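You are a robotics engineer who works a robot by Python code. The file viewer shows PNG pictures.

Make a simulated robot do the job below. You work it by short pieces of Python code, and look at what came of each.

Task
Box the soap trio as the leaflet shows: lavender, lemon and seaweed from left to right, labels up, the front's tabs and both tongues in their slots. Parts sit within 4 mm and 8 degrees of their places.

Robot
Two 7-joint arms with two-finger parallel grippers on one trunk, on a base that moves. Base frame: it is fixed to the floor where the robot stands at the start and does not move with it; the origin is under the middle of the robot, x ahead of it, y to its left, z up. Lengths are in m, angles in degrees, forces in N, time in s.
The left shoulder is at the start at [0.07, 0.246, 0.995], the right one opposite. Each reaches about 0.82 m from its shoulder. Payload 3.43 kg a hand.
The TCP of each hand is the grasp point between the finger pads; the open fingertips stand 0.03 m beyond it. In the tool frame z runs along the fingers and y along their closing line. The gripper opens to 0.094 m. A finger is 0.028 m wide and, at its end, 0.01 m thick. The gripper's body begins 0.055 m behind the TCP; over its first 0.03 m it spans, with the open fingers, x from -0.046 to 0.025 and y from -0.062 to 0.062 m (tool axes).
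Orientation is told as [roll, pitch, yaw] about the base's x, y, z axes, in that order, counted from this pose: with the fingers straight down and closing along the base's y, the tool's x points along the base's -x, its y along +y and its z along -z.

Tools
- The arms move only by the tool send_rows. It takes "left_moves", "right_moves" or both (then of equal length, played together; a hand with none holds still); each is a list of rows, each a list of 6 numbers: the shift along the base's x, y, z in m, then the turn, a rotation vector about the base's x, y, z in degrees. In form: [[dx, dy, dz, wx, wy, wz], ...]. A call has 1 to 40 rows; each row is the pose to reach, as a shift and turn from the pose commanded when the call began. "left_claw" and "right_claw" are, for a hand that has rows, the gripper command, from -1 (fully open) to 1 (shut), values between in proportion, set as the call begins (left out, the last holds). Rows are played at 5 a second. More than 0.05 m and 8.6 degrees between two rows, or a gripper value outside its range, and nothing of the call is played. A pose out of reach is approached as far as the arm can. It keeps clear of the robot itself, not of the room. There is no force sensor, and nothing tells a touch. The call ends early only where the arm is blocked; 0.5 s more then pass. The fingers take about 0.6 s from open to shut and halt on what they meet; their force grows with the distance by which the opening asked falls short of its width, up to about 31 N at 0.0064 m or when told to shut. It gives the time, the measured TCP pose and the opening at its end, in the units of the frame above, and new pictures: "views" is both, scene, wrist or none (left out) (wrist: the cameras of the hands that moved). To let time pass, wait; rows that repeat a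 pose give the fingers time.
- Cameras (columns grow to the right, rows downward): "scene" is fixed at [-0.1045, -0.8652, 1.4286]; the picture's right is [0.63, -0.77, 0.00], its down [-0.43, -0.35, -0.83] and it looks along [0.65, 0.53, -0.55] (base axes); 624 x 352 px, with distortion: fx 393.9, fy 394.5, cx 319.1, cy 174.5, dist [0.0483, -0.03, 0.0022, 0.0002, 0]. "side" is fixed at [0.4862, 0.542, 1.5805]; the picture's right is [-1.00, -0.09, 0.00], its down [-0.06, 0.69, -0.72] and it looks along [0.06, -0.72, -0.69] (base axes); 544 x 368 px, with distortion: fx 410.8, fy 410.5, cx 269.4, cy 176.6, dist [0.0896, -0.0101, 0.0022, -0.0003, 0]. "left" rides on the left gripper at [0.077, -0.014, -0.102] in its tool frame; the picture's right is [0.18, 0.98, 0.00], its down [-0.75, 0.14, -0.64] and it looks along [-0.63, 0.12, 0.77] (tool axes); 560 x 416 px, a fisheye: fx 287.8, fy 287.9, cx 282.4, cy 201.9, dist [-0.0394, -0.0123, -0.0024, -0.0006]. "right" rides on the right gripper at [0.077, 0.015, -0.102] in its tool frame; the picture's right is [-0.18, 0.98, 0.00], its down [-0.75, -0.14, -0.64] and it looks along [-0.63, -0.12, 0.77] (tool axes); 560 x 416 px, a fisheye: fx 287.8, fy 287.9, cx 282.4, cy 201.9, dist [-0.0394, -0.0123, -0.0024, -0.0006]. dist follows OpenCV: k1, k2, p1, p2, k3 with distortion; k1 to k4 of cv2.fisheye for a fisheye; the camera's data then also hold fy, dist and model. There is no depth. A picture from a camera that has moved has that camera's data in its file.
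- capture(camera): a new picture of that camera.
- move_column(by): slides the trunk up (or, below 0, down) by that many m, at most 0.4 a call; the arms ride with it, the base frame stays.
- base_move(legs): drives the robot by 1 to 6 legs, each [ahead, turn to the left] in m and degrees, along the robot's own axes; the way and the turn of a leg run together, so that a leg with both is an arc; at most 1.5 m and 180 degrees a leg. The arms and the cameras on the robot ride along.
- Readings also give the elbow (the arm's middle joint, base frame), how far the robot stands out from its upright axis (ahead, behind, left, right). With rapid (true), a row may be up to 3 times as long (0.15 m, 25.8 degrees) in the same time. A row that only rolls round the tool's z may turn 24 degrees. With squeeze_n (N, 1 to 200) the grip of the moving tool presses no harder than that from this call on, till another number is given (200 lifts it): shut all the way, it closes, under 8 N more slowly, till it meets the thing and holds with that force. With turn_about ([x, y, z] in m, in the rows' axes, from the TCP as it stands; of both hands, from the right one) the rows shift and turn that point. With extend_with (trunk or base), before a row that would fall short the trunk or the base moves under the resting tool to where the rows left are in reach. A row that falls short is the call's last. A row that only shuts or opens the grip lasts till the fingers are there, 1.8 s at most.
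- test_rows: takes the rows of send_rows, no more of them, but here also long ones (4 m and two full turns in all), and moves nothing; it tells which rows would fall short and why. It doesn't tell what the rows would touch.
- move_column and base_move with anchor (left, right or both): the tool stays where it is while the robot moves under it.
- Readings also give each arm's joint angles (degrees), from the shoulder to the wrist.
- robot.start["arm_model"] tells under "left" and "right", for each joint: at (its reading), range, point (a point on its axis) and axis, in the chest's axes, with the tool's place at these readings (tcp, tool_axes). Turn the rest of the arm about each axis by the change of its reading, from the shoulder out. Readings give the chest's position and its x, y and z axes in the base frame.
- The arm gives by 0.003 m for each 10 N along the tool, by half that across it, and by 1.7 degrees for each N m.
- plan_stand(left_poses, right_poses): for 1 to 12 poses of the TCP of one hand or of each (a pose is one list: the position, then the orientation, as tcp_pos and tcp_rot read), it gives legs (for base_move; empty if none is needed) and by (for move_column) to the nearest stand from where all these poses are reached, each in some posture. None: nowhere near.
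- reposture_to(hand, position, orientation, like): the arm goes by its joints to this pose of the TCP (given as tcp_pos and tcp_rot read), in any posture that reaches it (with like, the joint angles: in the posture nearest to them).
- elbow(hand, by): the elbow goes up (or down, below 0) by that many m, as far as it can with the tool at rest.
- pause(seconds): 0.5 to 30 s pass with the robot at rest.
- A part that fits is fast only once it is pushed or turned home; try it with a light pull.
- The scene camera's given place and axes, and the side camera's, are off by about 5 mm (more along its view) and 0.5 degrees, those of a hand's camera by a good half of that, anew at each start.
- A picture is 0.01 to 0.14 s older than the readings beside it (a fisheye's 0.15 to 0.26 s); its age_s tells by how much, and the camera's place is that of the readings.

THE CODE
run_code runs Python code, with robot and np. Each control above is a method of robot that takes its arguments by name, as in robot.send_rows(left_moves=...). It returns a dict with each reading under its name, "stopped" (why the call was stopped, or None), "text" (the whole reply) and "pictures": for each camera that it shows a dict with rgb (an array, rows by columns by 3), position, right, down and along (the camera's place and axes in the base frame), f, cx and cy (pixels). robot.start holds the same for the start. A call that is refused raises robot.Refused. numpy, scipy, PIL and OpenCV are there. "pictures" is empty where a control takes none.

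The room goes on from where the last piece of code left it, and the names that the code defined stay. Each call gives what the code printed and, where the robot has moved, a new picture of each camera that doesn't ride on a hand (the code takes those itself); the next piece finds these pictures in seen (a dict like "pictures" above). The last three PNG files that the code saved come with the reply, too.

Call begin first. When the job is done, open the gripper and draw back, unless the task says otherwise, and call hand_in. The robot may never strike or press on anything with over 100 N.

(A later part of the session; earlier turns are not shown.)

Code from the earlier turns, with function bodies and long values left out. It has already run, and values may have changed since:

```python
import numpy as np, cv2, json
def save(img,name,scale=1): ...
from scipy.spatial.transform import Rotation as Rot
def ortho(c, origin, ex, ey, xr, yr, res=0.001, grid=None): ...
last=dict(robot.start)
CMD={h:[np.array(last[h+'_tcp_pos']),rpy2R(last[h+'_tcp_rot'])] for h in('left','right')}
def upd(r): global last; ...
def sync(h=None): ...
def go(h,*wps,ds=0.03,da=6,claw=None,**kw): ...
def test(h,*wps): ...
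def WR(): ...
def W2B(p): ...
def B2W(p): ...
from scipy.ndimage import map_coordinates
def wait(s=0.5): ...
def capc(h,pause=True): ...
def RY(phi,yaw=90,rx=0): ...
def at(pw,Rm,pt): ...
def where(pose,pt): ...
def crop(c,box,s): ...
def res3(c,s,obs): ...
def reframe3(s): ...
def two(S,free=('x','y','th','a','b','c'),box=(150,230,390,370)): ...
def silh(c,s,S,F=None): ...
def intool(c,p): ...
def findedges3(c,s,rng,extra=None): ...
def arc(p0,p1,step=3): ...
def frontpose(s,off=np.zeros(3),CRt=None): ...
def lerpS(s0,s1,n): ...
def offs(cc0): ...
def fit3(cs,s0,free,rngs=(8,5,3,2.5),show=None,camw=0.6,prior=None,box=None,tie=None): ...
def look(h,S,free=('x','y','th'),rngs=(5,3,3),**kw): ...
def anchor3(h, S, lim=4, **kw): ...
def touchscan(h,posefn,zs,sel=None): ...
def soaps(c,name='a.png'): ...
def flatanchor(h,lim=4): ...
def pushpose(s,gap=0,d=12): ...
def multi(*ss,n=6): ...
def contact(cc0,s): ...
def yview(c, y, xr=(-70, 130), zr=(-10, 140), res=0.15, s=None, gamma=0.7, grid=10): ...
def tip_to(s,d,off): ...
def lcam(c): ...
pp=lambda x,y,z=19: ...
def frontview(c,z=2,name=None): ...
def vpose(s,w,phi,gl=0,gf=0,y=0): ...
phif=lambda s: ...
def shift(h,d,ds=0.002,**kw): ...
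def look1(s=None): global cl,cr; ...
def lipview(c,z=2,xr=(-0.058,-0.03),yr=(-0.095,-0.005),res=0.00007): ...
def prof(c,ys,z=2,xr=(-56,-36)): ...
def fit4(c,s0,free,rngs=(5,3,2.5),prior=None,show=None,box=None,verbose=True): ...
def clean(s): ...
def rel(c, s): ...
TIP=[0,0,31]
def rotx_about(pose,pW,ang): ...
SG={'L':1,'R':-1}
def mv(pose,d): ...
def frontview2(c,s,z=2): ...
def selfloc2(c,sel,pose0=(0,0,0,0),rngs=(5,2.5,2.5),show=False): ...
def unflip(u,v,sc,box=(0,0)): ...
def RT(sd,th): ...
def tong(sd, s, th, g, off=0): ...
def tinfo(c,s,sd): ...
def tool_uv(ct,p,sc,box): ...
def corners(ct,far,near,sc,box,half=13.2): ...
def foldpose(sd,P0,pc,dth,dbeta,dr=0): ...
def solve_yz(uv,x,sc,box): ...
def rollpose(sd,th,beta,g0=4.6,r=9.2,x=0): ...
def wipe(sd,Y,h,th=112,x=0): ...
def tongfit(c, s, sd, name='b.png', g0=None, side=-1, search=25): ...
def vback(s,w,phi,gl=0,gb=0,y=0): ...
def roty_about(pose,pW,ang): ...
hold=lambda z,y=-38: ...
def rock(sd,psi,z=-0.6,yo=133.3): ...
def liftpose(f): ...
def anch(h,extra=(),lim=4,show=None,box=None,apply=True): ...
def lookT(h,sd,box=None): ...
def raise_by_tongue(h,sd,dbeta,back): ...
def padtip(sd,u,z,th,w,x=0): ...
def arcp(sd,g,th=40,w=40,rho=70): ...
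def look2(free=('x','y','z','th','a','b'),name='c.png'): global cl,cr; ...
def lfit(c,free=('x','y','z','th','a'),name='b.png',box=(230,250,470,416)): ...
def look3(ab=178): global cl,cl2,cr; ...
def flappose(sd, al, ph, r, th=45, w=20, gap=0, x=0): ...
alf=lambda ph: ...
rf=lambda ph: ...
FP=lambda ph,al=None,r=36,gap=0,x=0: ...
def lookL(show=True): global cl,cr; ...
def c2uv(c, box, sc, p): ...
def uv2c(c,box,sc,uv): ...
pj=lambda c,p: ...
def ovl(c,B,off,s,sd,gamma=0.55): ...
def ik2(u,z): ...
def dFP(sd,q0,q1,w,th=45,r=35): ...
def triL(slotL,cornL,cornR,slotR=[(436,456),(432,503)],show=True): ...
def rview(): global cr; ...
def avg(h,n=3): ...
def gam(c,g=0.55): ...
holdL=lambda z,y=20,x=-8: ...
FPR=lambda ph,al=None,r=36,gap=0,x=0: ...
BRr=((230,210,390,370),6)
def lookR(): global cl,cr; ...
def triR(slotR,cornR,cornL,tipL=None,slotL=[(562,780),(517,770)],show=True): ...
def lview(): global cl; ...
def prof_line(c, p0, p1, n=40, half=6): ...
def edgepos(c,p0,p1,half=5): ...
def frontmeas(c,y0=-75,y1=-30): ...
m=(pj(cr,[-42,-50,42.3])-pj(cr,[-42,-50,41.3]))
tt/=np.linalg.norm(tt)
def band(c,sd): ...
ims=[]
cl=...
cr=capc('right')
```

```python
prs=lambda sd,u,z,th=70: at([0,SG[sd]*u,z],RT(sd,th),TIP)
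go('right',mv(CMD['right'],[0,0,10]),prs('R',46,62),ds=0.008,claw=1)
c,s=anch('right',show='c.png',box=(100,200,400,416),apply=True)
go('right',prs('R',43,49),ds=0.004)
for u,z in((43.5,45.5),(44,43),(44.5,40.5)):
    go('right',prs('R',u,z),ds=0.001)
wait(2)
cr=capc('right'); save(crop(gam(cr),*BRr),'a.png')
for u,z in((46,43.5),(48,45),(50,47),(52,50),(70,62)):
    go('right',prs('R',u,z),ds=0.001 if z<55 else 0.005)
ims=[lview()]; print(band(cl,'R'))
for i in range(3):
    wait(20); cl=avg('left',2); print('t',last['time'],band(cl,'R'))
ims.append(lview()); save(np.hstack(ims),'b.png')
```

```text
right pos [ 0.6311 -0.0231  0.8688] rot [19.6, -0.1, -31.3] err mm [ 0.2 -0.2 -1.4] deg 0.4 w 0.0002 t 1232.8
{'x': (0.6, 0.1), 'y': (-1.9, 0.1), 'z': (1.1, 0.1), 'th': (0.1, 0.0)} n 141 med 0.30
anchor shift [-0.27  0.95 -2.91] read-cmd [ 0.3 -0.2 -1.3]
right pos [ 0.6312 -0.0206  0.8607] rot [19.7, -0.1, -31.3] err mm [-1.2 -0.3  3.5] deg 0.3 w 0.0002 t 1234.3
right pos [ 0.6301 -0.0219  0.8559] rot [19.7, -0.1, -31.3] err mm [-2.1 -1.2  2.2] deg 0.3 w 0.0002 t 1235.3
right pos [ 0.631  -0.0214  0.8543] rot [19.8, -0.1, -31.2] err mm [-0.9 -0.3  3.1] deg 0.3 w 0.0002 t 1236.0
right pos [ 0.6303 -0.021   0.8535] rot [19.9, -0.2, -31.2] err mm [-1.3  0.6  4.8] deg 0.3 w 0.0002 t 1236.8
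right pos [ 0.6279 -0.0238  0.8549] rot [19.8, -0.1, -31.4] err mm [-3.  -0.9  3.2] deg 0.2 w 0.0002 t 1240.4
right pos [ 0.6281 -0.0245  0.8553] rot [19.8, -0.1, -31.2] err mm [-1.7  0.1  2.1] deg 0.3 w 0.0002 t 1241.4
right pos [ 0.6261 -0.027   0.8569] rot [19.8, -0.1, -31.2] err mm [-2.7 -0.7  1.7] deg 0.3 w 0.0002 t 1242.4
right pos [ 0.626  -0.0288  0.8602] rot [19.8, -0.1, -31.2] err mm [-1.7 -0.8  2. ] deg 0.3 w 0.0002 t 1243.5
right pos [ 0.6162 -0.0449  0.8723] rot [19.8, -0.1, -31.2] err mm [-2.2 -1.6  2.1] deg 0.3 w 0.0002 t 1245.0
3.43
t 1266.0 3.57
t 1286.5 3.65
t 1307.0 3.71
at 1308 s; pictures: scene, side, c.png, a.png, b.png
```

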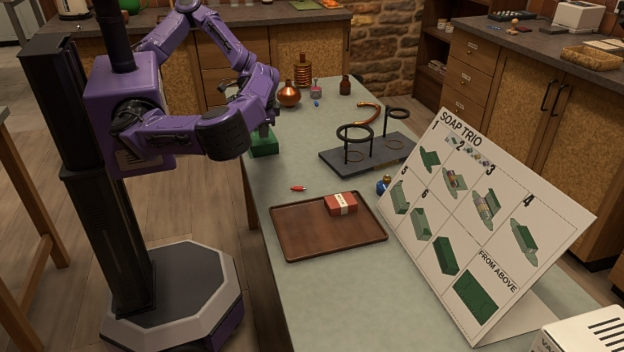

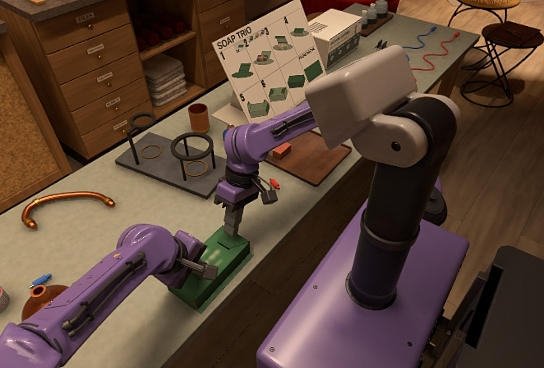

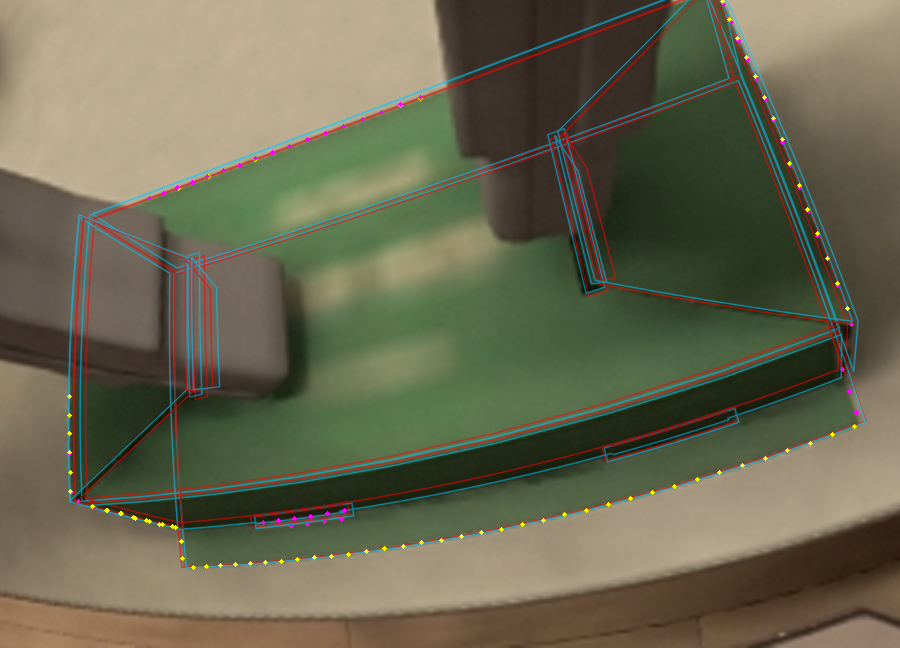

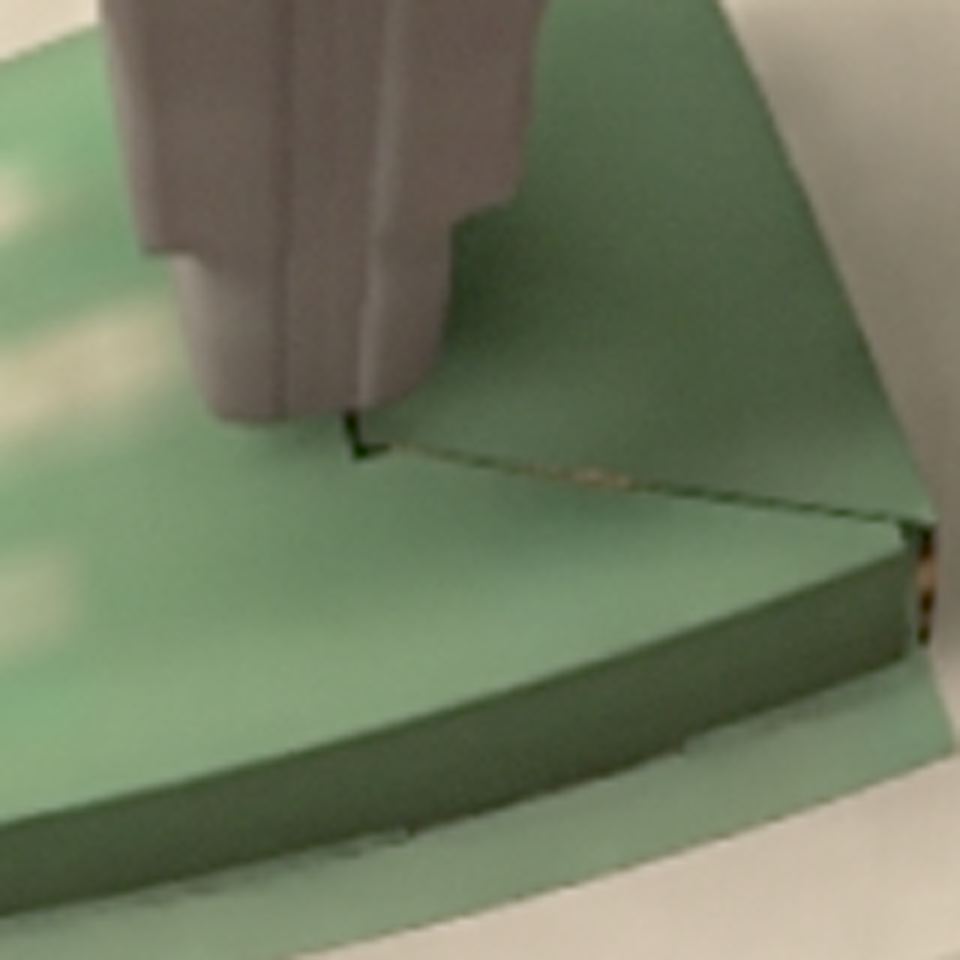

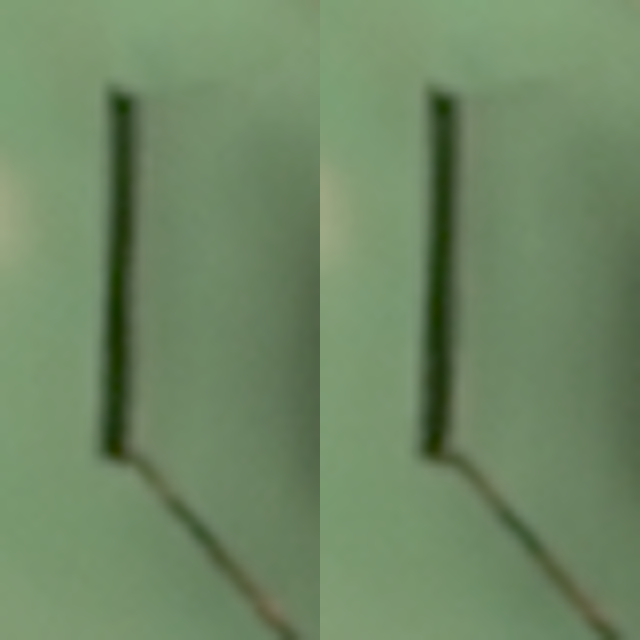

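```python
shift('left',[0,0,4],ds=0.001)
shift('left',[0,5,20],ds=0.006)
obs=lambda sd: at([-75,SG[sd]*62,62],RY(-8,yaw=0,rx=-SG[sd]*15),TIP)
up=lambda sd: at([-20,SG[sd]*62,85],RT(sd,72),TIP)
test('left',up('L'),obs('L')); test('right',up('R'),obs('R'))
```

```text
left pos [0.672  0.0603 0.8537] rot [-30.4, -0.1, -31.6] err mm [-0.   0.4 -0.6] deg 0.5 w 0.0 t 1308.7
left pos [0.674  0.0637 0.8748] rot [-30.4, -0.1, -31.6] err mm [-0.6 -0.5  0.5] deg 0.5 w 0.0 t 1309.8
every row is in reach
every row is in reach
at 1310 s; pictures: scene, side
```

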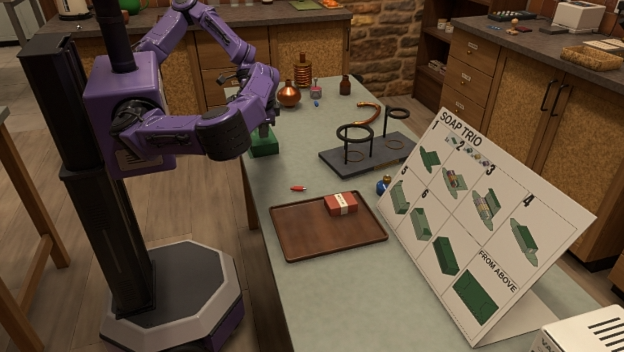

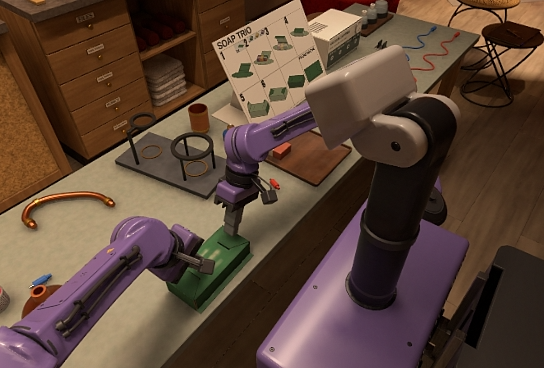

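```python
obs=lambda sd: at([-70,SG[sd]*85,72],RY(-8,yaw=0,rx=-SG[sd]*15),TIP)
go('left',up('L'),obs('L'),ds=0.015); go('right',up('R'),obs('R'),ds=0.015)
cl=avg('left',4); cr=avg('right',4)
def aligned(c):
    c8=dict(c,rgb=np.clip(c['rgb'],0,255).astype(np.uint8)); c2,s=lfit(c8,free=('x','y','z','th'),name=None); return c2
clA=aligned(cl); crA=aligned(cr)
def fview(c,yr):
    return ortho(gam(c),W2B([-0.042,0,0]),-WR()[:,1],[0,0,1],yr,(-0.016,0.062),0.00014,None)
save(np.vstack([fview(clA,(-0.1,0.1)),fview(crA,(-0.1,0.1))]),'a.png')
save(crop(gam(cl),(200,170,500,400),4),'b.png'); save(crop(gam(cr),(60,170,360,400),4),'c.png')
```

```text
left pos [0.6452 0.1429 0.8806] rot [-15.4, -7.6, -29.4] err mm [-0.1 -0.6 -0.2] deg 0.3 w 0.0 t 1311.7
right pos [ 0.5486 -0.0167  0.883 ] rot [14.9, -7.6, -33.2] err mm [ 0.1 -1.5  2.2] deg 0.4 w 0.0002 t 1313.6
{'x': (-0.4, 0.1), 'y': (-0.8, 0.2), 'z': (0.7, 0.2), 'th': (-0.0, 0.1)} n 156 med 0.54
{'x': (0.7, 0.1), 'y': (-1.9, 0.2), 'z': (0.5, 0.2), 'th': (-0.0, 0.1)} n 161 med 0.64
at 1315 s; pictures: scene, side, a.png, b.png, c.png
```

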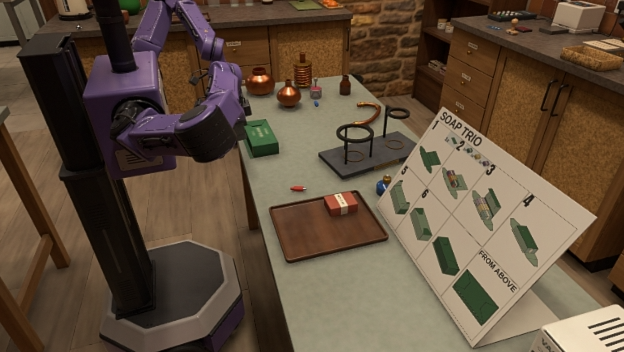

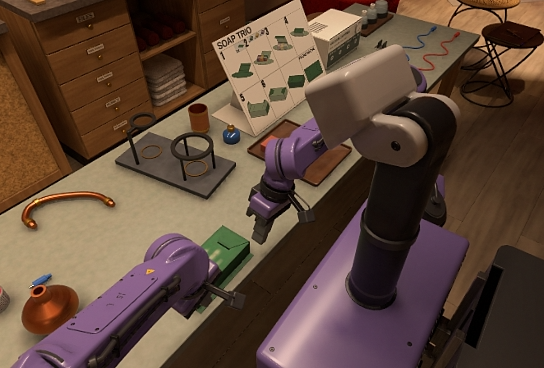

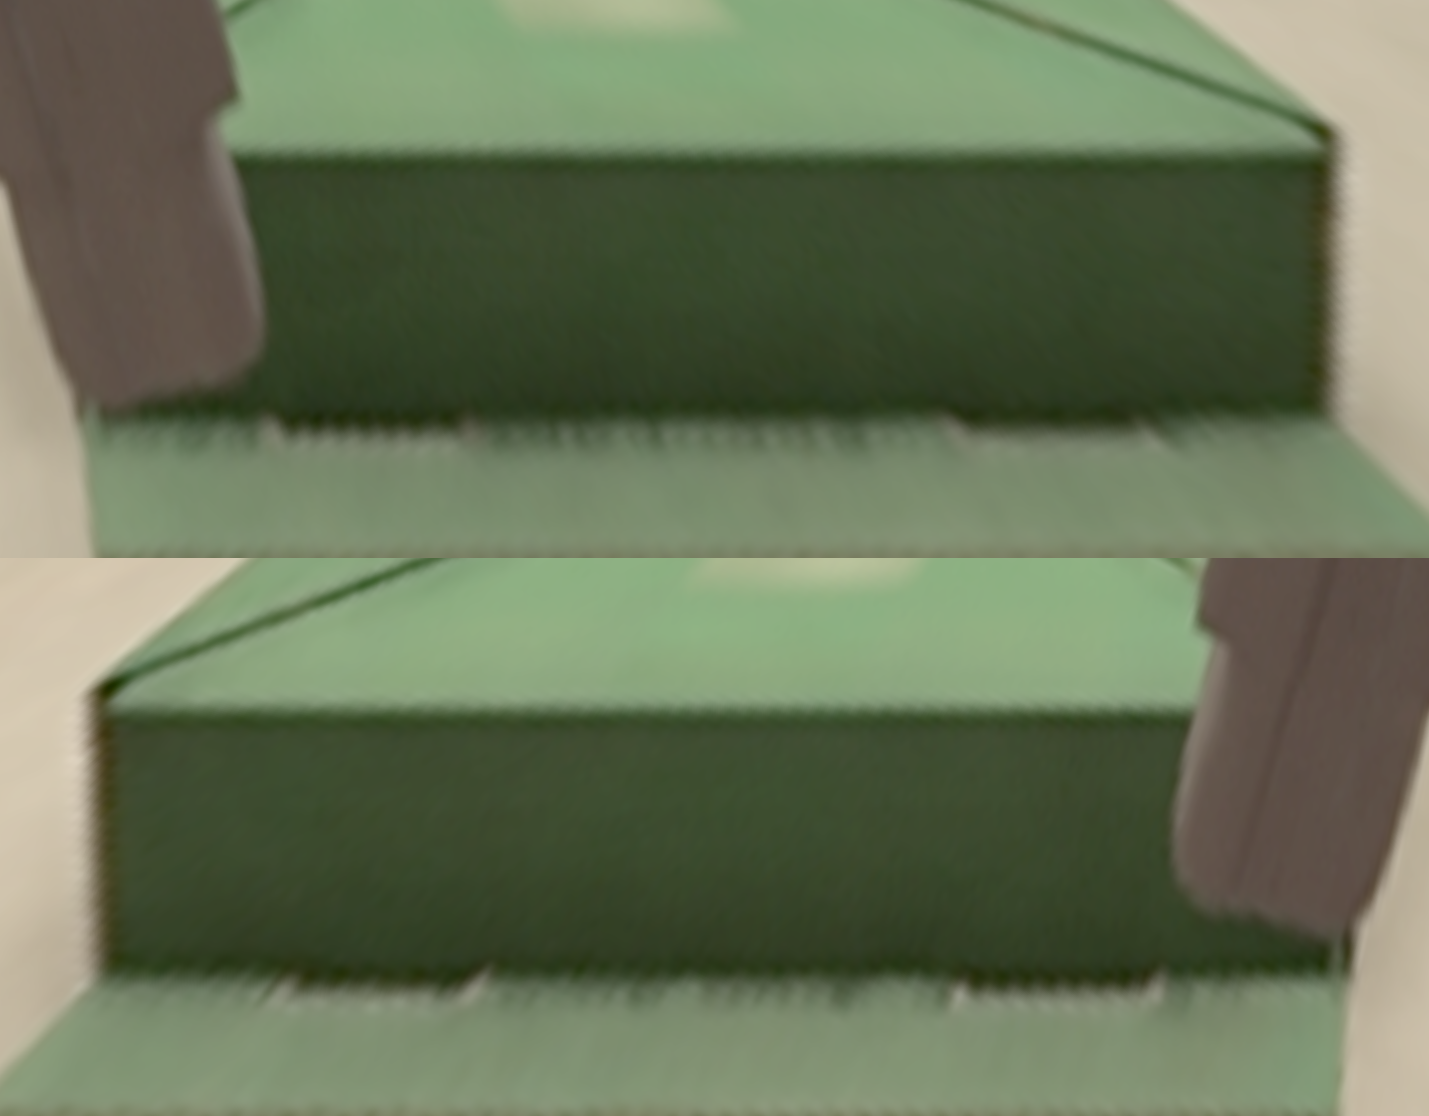

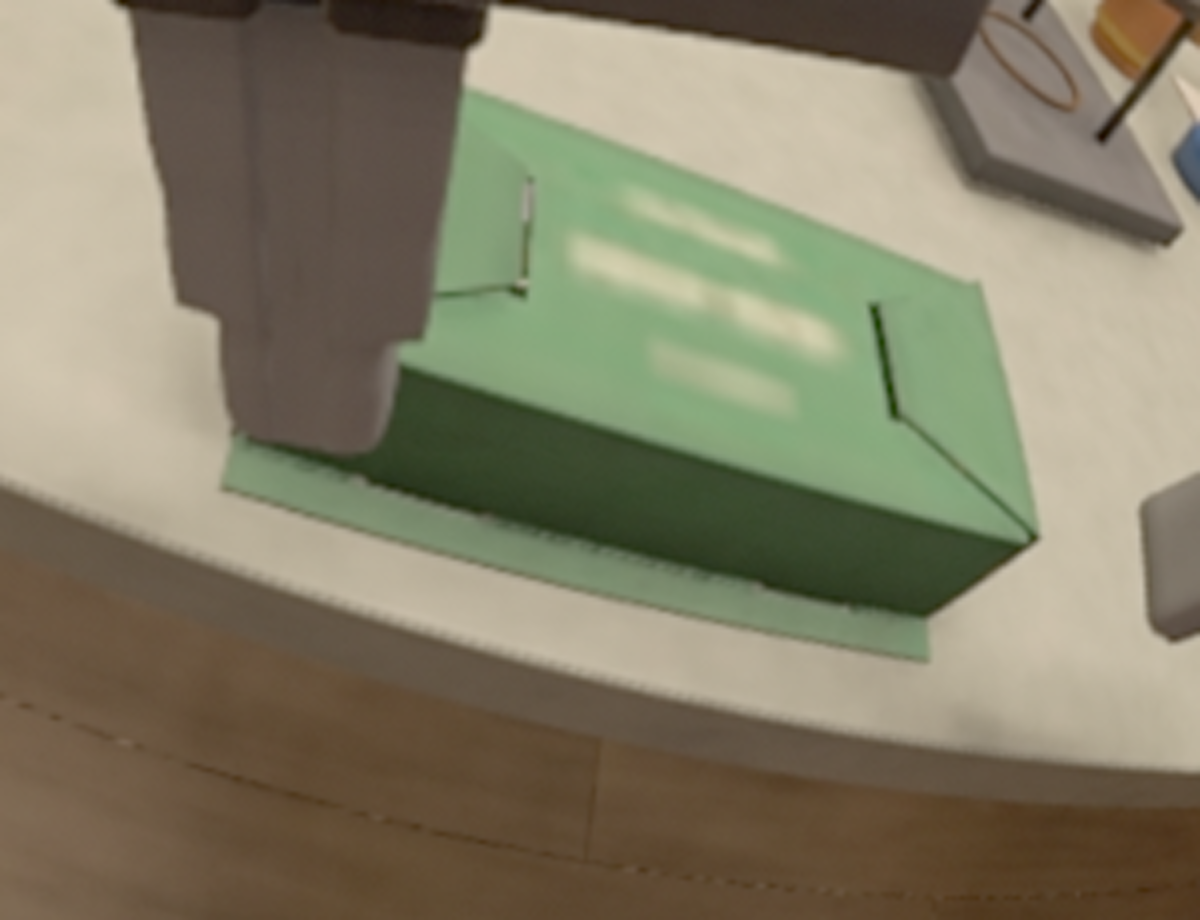

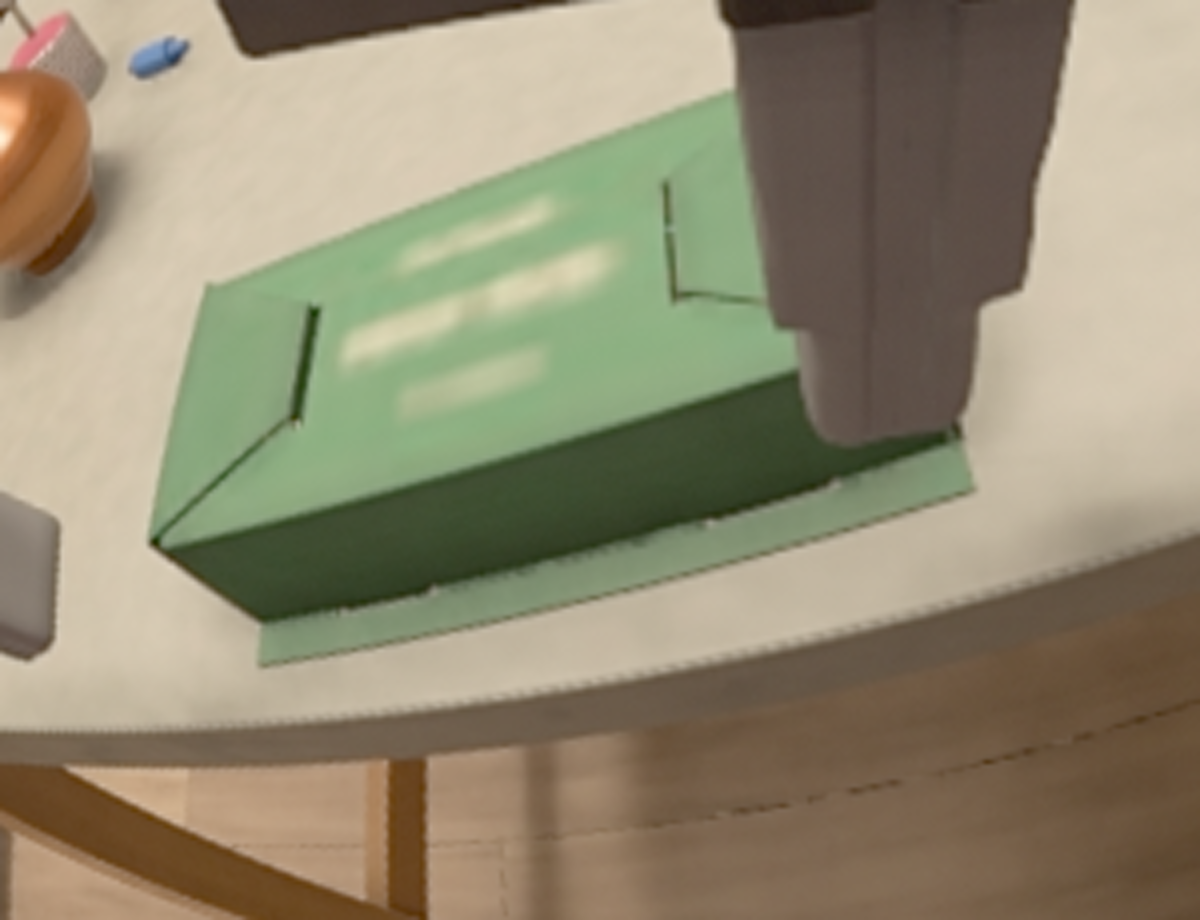

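```python
def lowpose(tip,phi,psi): return at(tip,Rot.from_euler('z',psi,degrees=True).as_matrix()@RY(phi,yaw=0),TIP)
def campos(h,P): return where(P,[77,-14 if h=='left' else 15,-102])
print('chest',B2W(last['chest position'])*1e3)
for h,sg in(('left',1),('right',-1)):
    for phi,psi,tip in((-70,0,[0,sg*50,66]),(-65,-sg*30,[0,0,66]),(-65,-sg*45,[-10,-sg*10,66]),(-60,-sg*55,[-75,-sg*40,20])):
        P=lowpose(tip,phi,psi); print(h,phi,psi,'cam',campos(h,P).round(0),'wrist',where(P,[0,0,-190]).round(0)); test(h,P)
```

```text
chest [-397.4043   11.2338  209.8872]
left -70 0 cam [-151.   36.   39.] wrist [-208.   50.  142.]
left hand would fall short: row 1, 2, 3, 4 (row 1: joint 4 at its end (1 is at the shoulder); short by 0.005 m and 6.0 degrees; the last pose is in reach with the trunk moved by 0.05 m; with extend_with the robot looks for a place from which the rows are in reach)
left -65 -30 cam [-140.   64.   52.] wrist [-173.  100.  159.]
left hand would fall short: row 1, 2, 3, 4 (row 1: joint 4 at its end (1 is at the shoulder); short by 0.004 m and 3.0 degrees; the last pose is in reach with the trunk moved by 0.1 m; with extend_with the robot looks for a place from which the rows are in reach)
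left -65 -45 cam [-128.   88.   52.] wrist [-152.  132.  159.]
left hand would fall short: row 1, 2, 3, 4 (row 1: joint 4 at its end (1 is at the shoulder); short by 0.006 m and 5.0 degrees; the last pose is in reach with the trunk moved by 0.1 m; with extend_with the robot looks for a place from which the rows are in reach)
left -60 -55 cam [-175.   78.   20.] wrist [-185.  117.  131.]
left hand would fall short: row 1, 2, 3, 4 (row 1: joint 4 at its end (1 is at the shoulder); short by 0.015 m and 8.0 degrees; the last pose is in reach with the trunk moved by 0.1 m; with extend_with the robot looks for a place from which the rows are in reach)
right -70 0 cam [-151.  -35.   39.] wrist [-208.  -50.  142.]
right hand would fall short: row 1, 2, 3, 4 (row 1: joint 4 at its end (1 is at the shoulder); short by 0.016 m and 16.0 degrees; the last pose is in reach with the trunk moved by 0.1 m; with extend_with the robot looks for a place from which the rows are in reach)
right -65 30 cam [-140.  -64.   52.] wrist [-173. -100.  159.]
right hand would fall short: row 1, 2, 3, 4 (row 1: joint 4 at its end (1 is at the shoulder); short by 0.023 m and 16.0 degrees; the last pose is in reach with the trunk moved by 0.15 m; with extend_with the robot looks for a place from which the rows are in reach)
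right -65 45 cam [-129.  -88.   52.] wrist [-152. -132.  159.]
right hand would fall short: row 1, 2, 3, 4 (row 1: joint 4 at its end (1 is at the shoulder); short by 0.023 m and 18.0 degrees; the last pose is in reach with the trunk moved by 0.15 m; with extend_with the robot looks for a place from which the rows are in reach)
right -60 55 cam [-175.  -77.   20.] wrist [-185. -117.  131.]
right hand would fall short: row 1, 2, 3, 4 (row 1: joint 4 at its end (1 is at the shoulder); short by 0.033 m and 18.0 degrees; the last pose is in reach with the trunk moved by 0.15 m; with extend_with the robot looks for a place from which the rows are in reach)
at 1315 s; pictures: scene, side
```

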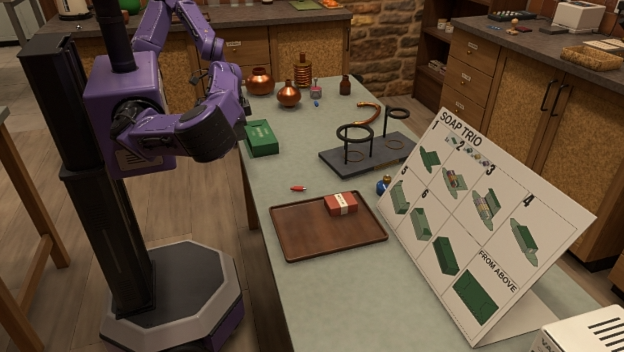

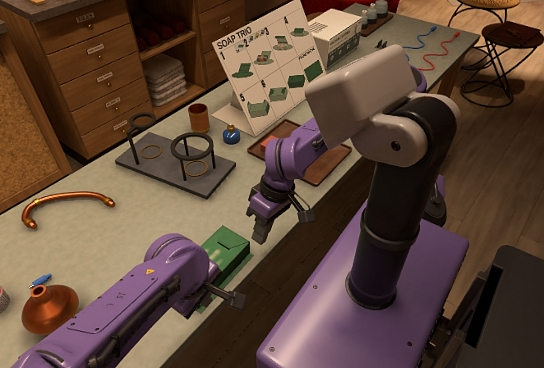

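```python
r=upd(robot.move_column(by=0.17)); sync(); print(r['stopped'])
print((B2W(CMD['left'][0])*1e3).round(0),(B2W(CMD['right'][0])*1e3).round(0))
pr=at([0,-170,200],RT('R',80),TIP); test('right',pr); go('right',pr,ds=0.02)
Pa=lowpose([0,50,190],-40,0); Pb=lowpose([0,50,120],-70,0); Pc=lowpose([0,50,68],-70,0)
test('left',Pa,Pb,Pc)
```

```text
None
[-75.  93. 270.] [-73. -94. 275.]
every row is in reach
right pos [ 0.5678 -0.1234  1.0101] rot [10.0, -0.2, -31.6] err mm [-1.2  0.8  0.5] deg 0.3 w 0.0002 t 1319.8
every row is in reach
at 1320 s; pictures: scene, side
```

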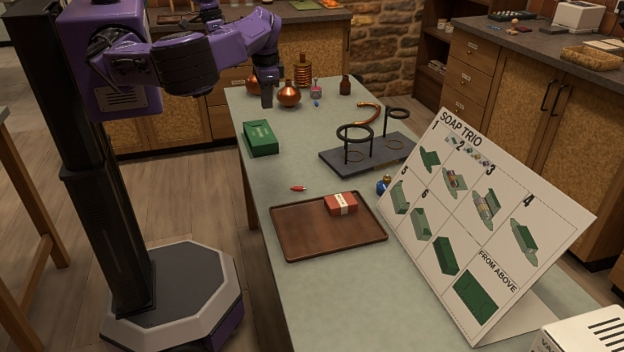

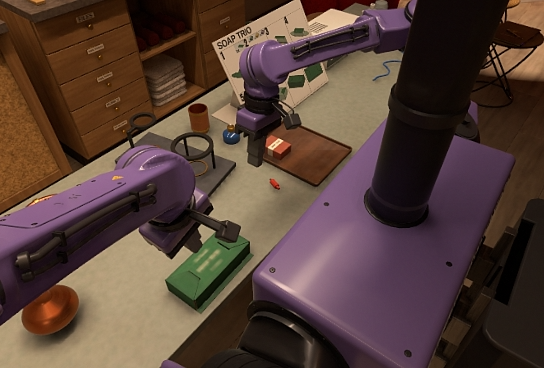

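```python
go('left',Pa,Pb,ds=0.02,da=6)
c,s=anch('left',apply=False,show='a.png',box=(100,200,500,416))
save(np.ascontiguousarray(gam(c)['rgb'][::-1,::-1]),'b.png',2)
```

```text
left pos [0.6624 0.0828 0.9114] rot [0.3, -70.1, -31.6] err mm [ 0.9 -0.5  1.7] deg 0.2 w 0.0 t 1322.9
{'x': (-1.4, 0.3), 'y': (-0.5, 0.1), 'z': (1.2, 0.1), 'th': (0.4, 0.2)} n 136 med 0.83
anchor shift [ 0.57  1.12 -0.04] read-cmd [0.9 0.2 1.6]
at 1323 s; pictures: scene, side, a.png, b.png
```

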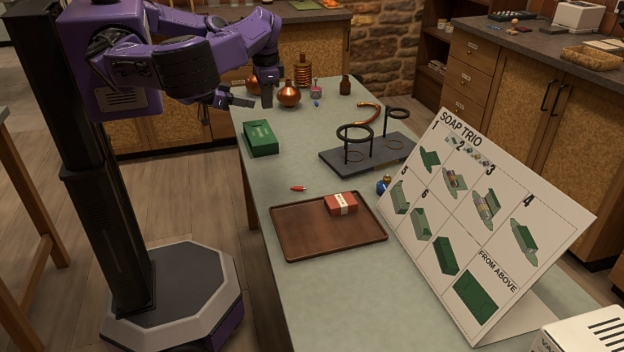

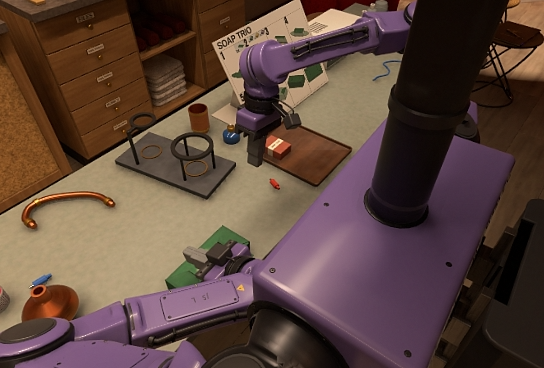

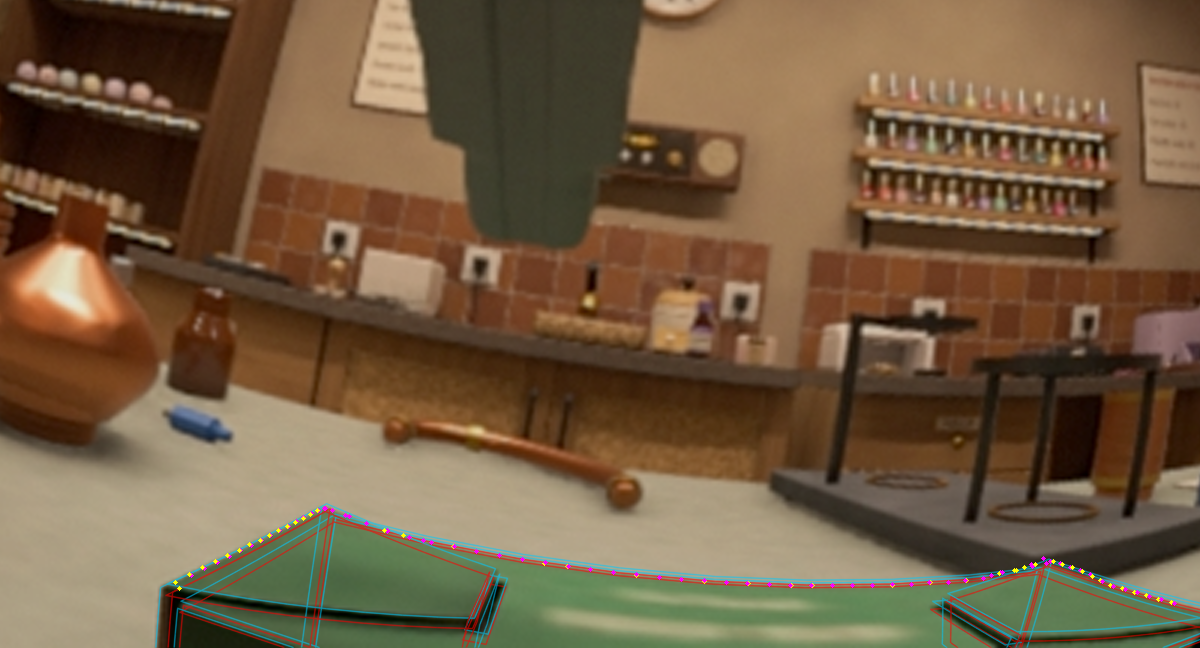

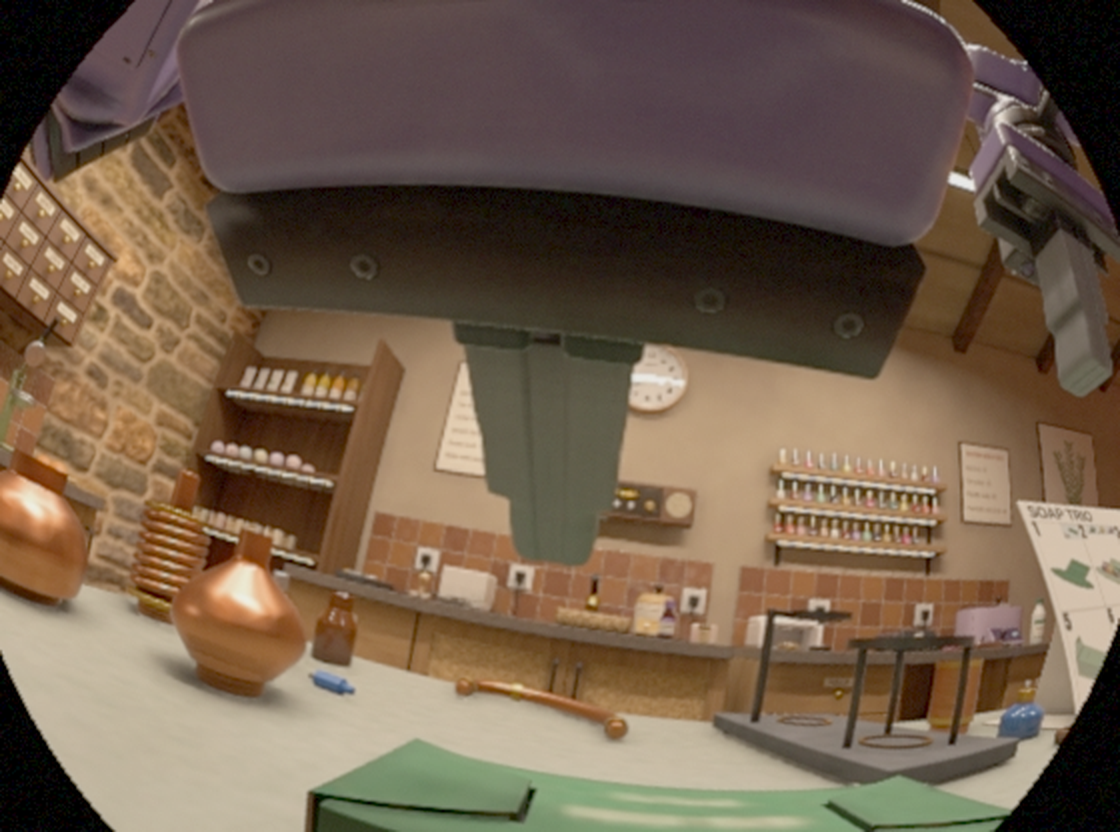

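```python
Pc=lowpose([-12,40,66],-69,0)
go('left',Pc,ds=0.012)
cl=avg('left',4)
save(np.ascontiguousarray(gam(cl,0.7)['rgb'][::-1,::-1][250:]),'a.png',2.5)
def fview2(c,yr,zr=(-0.012,0.014),res=0.00005,g=0.7):
    return ortho(gam(c,g),W2B([-0.042,0,0]),-WR()[:,1],[0,0,1],yr,zr,res,0.005)
save(np.vstack([fview2(cl,(-0.08,-0.015)),fview2(cl,(0.015,0.08))]),'b.png'); print(B2W(cl['position'])*1e3)
```

```text
left pos [0.6472 0.0797 0.8564] rot [0.3, -69.1, -31.5] err mm [ 1.  -1.2  0.2] deg 0.2 w 0.0 t 1324.9
[-165.1771   26.5835   42.4103]
at 1325 s; pictures: scene, side, a.png, b.png
```

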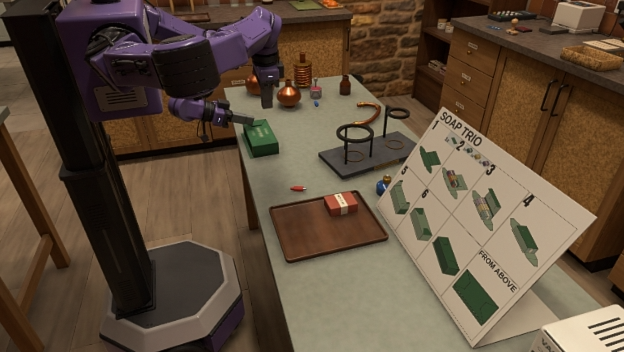

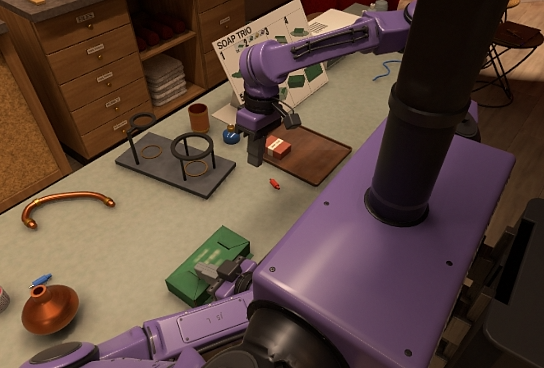

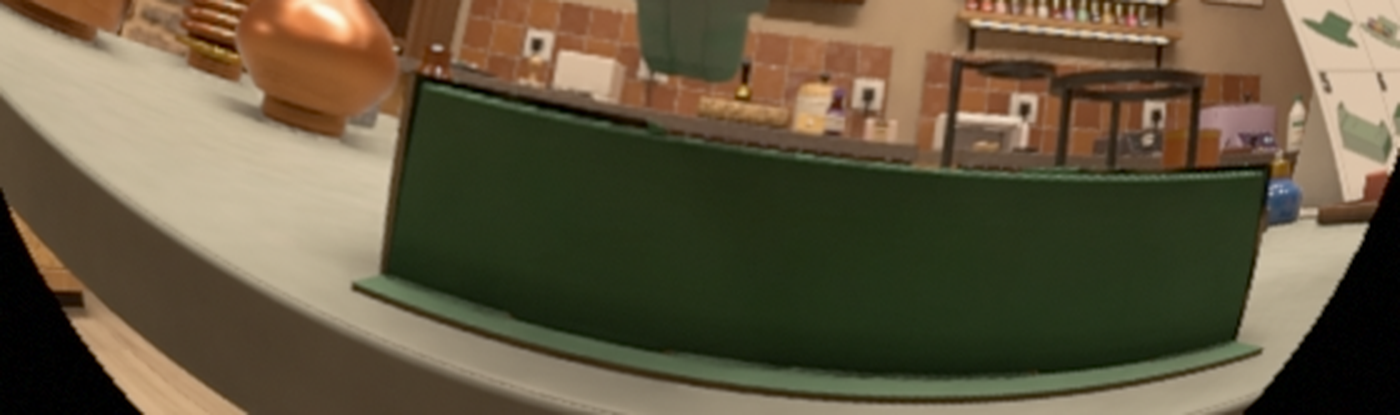

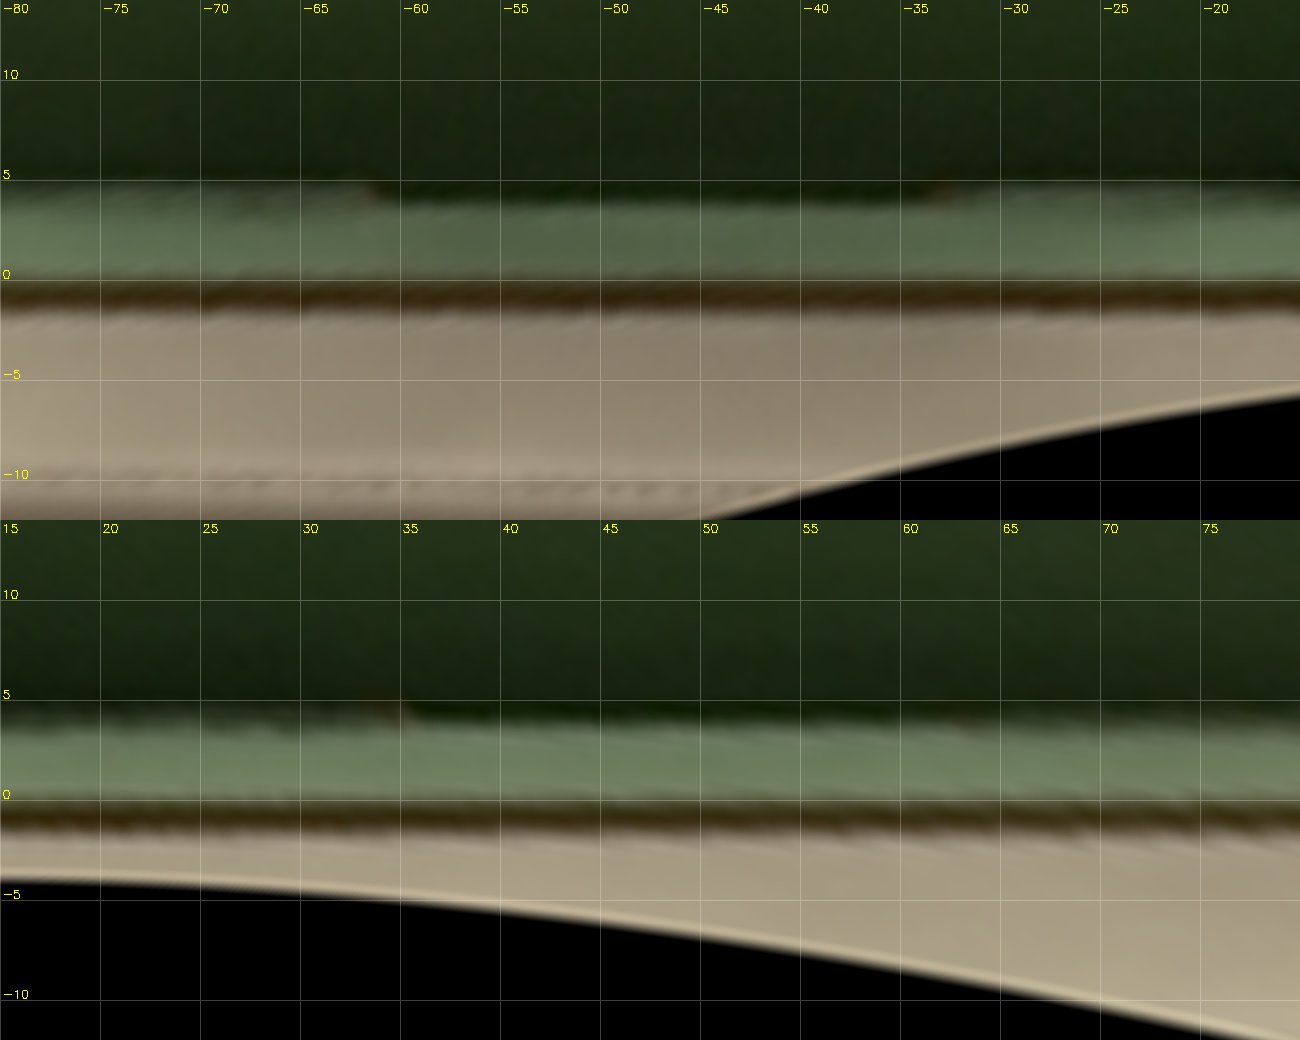

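```python
def gapmeas(c):
    out=[]
    for y0,y1 in((66,80),(5,28)):
        im=ortho(dict(c,rgb=c['rgb'].astype(np.float32)),W2B([-0.042,0,0]),WR()[:,1],[0,0,1],(y0/1e3,y1/1e3),(-0.004,0.010),0.00005)
        pr=im[...,1].mean(1); z=10-0.05*np.arange(len(pr)); out.append(np.interp(np.arange(6.5,2.9,-0.5),z[::-1],pr[::-1]).round(0))
    top=edgepos(c,[-41,-30,41.3],[-41,20,41.3]); return out,round(top,2)
print('free',gapmeas(cl)); i0=fview2(cl,(-0.08,-0.015),zr=(-0.003,0.009))
hR=lambda z,y=-30,x=-20: at([x,y,z],RT('R',65),TIP)
test('right',hR(110,y=-70),hR(62),hR(42))
go('right',hR(110,y=-70),hR(62),ds=0.015)
c,s=anch('right',show='c.png',box=(100,200,400,416),apply=False)
save(np.ascontiguousarray(gam(c)['rgb'][::-1,::-1]),'a.png',2)
```

```text
free ([array([15., 14., 13., 19., 34., 45., 56., 66.]), array([13., 12., 10., 15., 30., 43., 56., 68.])], np.float64(3.19))
every row is in reach
right pos [0.6214 0.0011 0.8695] rot [25.0, -0.1, -31.4] err mm [0.6 2.  0.3] deg 0.1 w 0.0002 t 1328.7
{'x': (-0.0, 0.1), 'y': (-1.5, 0.1), 'z': (1.9, 0.2), 'th': (0.1, 0.1)} n 120 med 0.27
anchor shift [-0.61  3.34 -1.83] read-cmd [-0.6  2.   0.4]
at 1329 s; pictures: scene, side, c.png, a.png
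```

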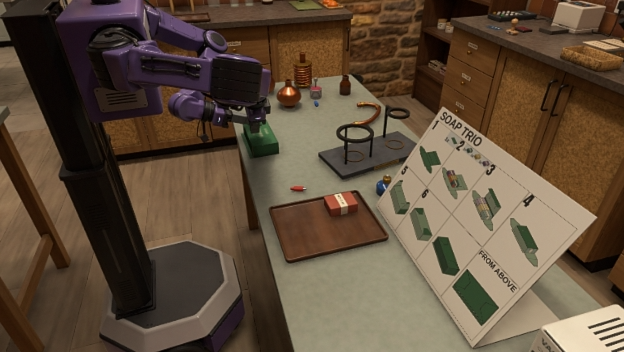

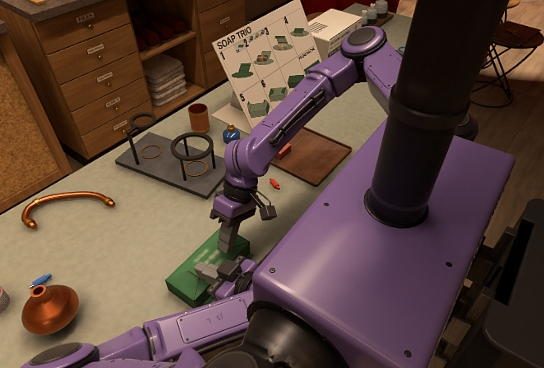

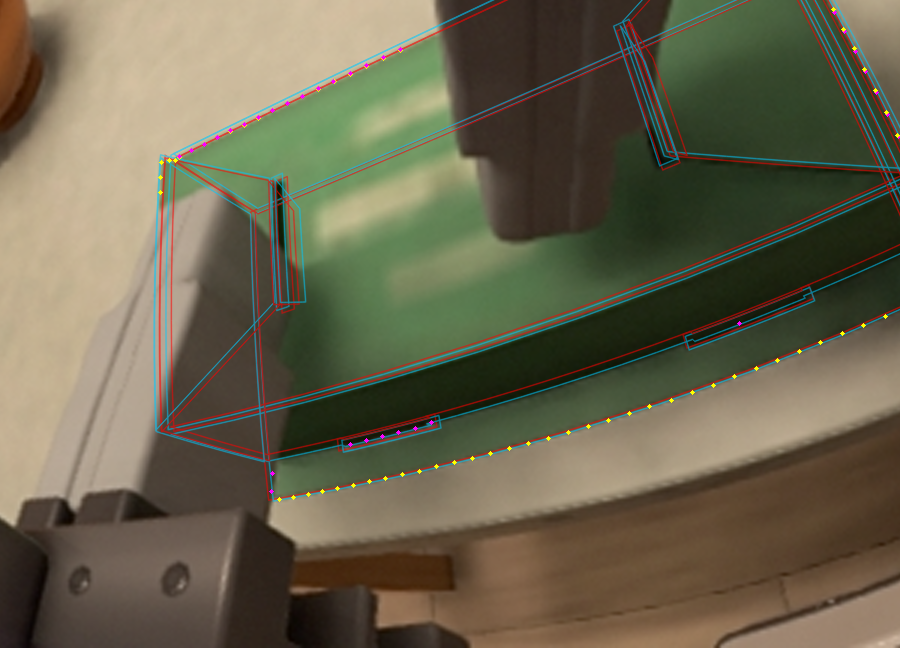

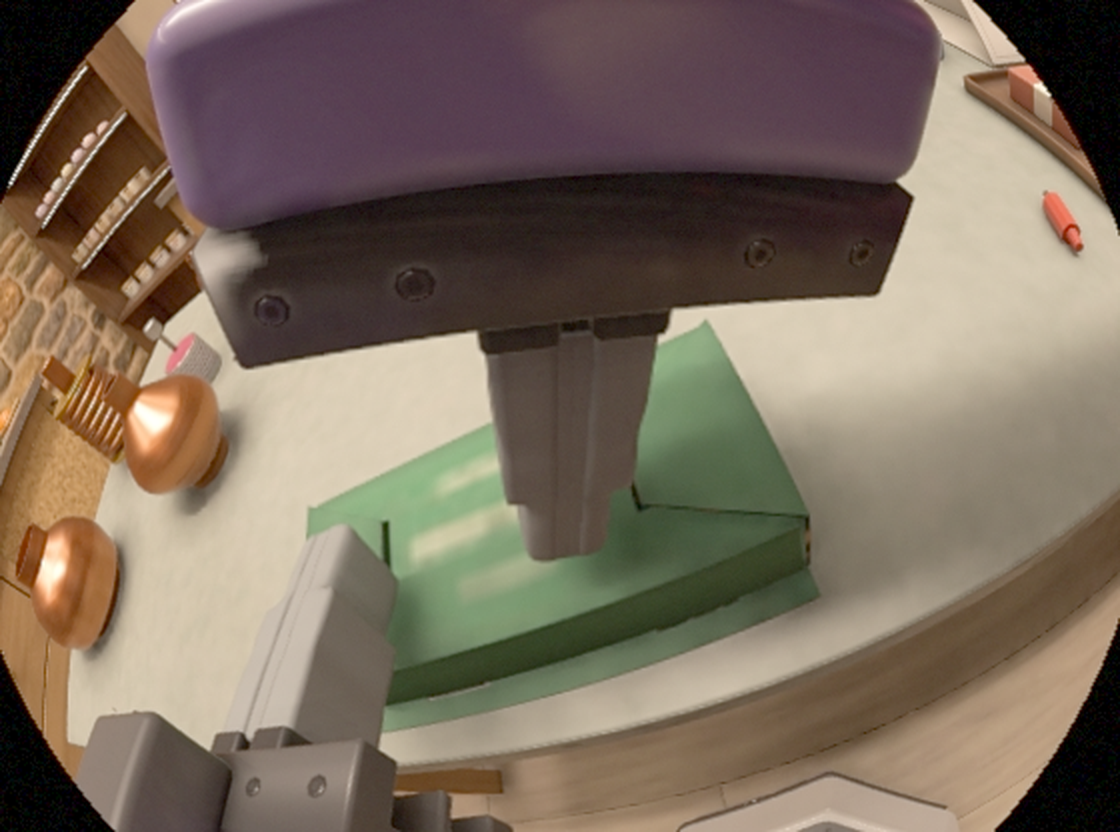

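```python
go('right',hR(49),ds=0.004)
cl=avg('left',3); print('free',gapmeas(cl)); ims=[fview2(cl,(-0.08,-0.015),zr=(-0.003,0.009))]
for z in(45.5,43.5,41.5):
    go('right',hR(z),ds=0.001); cl=avg('left',3); print(z,gapmeas(cl))
ims.append(fview2(cl,(-0.08,-0.015),zr=(-0.003,0.009)))
go('right',hR(46),ds=0.001); go('right',hR(52),ds=0.002)
cl=avg('left',3); print('released',gapmeas(cl)); ims.append(fview2(cl,(-0.08,-0.015),zr=(-0.003,0.009)))
for i in range(4):
    wait(30); cl=avg('left',3); print(last['time'],gapmeas(cl))
ims.append(fview2(cl,(-0.08,-0.015),zr=(-0.003,0.009)))
save(np.vstack(ims),'a.png')
save(ortho(gam(cl,0.7),W2B([-0.03,0,0]),-WR()[:,1],[0,0,1],(-0.1,0.1),(0.032,0.056),0.00014,None),'b.png')
```

```text
right pos [ 0.6207 -0.001   0.8563] rot [25.0, -0.1, -31.4] err mm [-0.1 -0.1  0.1] deg 0.1 w 0.0002 t 1330.4
free ([array([14., 13., 12., 15., 29., 41., 51., 62.]), array([11., 10.,  9., 13., 28., 39., 44., 52.])], np.float64(4.06))
right pos [ 0.6208 -0.0006  0.8532] rot [25.0, -0.1, -31.4] err mm [-0.   0.3  0.5] deg 0.1 w 0.0002 t 1332.1
45.5 ([array([14., 13., 11., 15., 29., 41., 51., 61.]), array([11., 10.,  9., 13., 28., 39., 44., 53.])], np.float64(4.08))
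right pos [ 0.6216 -0.0015  0.8532] rot [25.0, -0.1, -31.4] err mm [ 0.8 -0.6  2.5] deg 0.1 w 0.0002 t 1333.1
43.5 ([array([14., 13., 12., 15., 29., 41., 51., 61.]), array([11., 10.,  9., 13., 28., 39., 44., 53.])], np.float64(4.06))
right pos [ 0.6213 -0.001   0.8518] rot [25.1, -0.4, -31.4] err mm [ 0.5 -0.1  3.1] deg 0.4 w 0.0002 t 1334.1
41.5 ([array([12., 12., 10., 12., 25., 37., 46., 56.]), array([10.,  9.,  8., 10., 24., 36., 41., 49.])], np.float64(4.0))
right pos [ 0.6201 -0.0002  0.8545] rot [25.1, -0.1, -31.4] err mm [-0.7  0.7  1.3] deg 0.1 w 0.0002 t 1335.9
right pos [ 0.6212 -0.0002  0.8599] rot [25.1, -0.2, -31.4] err mm [0.4 0.7 0.7] deg 0.2 w 0.0002 t 1336.8
released ([array([14., 13., 12., 15., 28., 40., 50., 60.]), array([11., 10.,  9., 12., 27., 39., 44., 52.])], np.float64(4.01))
1367.8 ([array([14., 13., 12., 16., 29., 41., 51., 62.]), array([12., 11.,  9., 13., 28., 39., 44., 52.])], np.float64(3.96))
1398.3 ([array([13., 12., 11., 14., 27., 38., 48., 59.]), array([10.,  9.,  8., 11., 26., 37., 42., 49.])], np.float64(4.06))
1428.8 ([array([14., 13., 11., 15., 29., 41., 50., 61.]), array([11., 10.,  9., 12., 28., 39., 44., 51.])], np.float64(3.96))
1459.3 ([array([14., 13., 12., 15., 28., 40., 50., 62.]), array([12., 11.,  9., 13., 28., 40., 45., 53.])], np.float64(3.99))
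at 1459 s; pictures: scene, side, a.png, b.png
```

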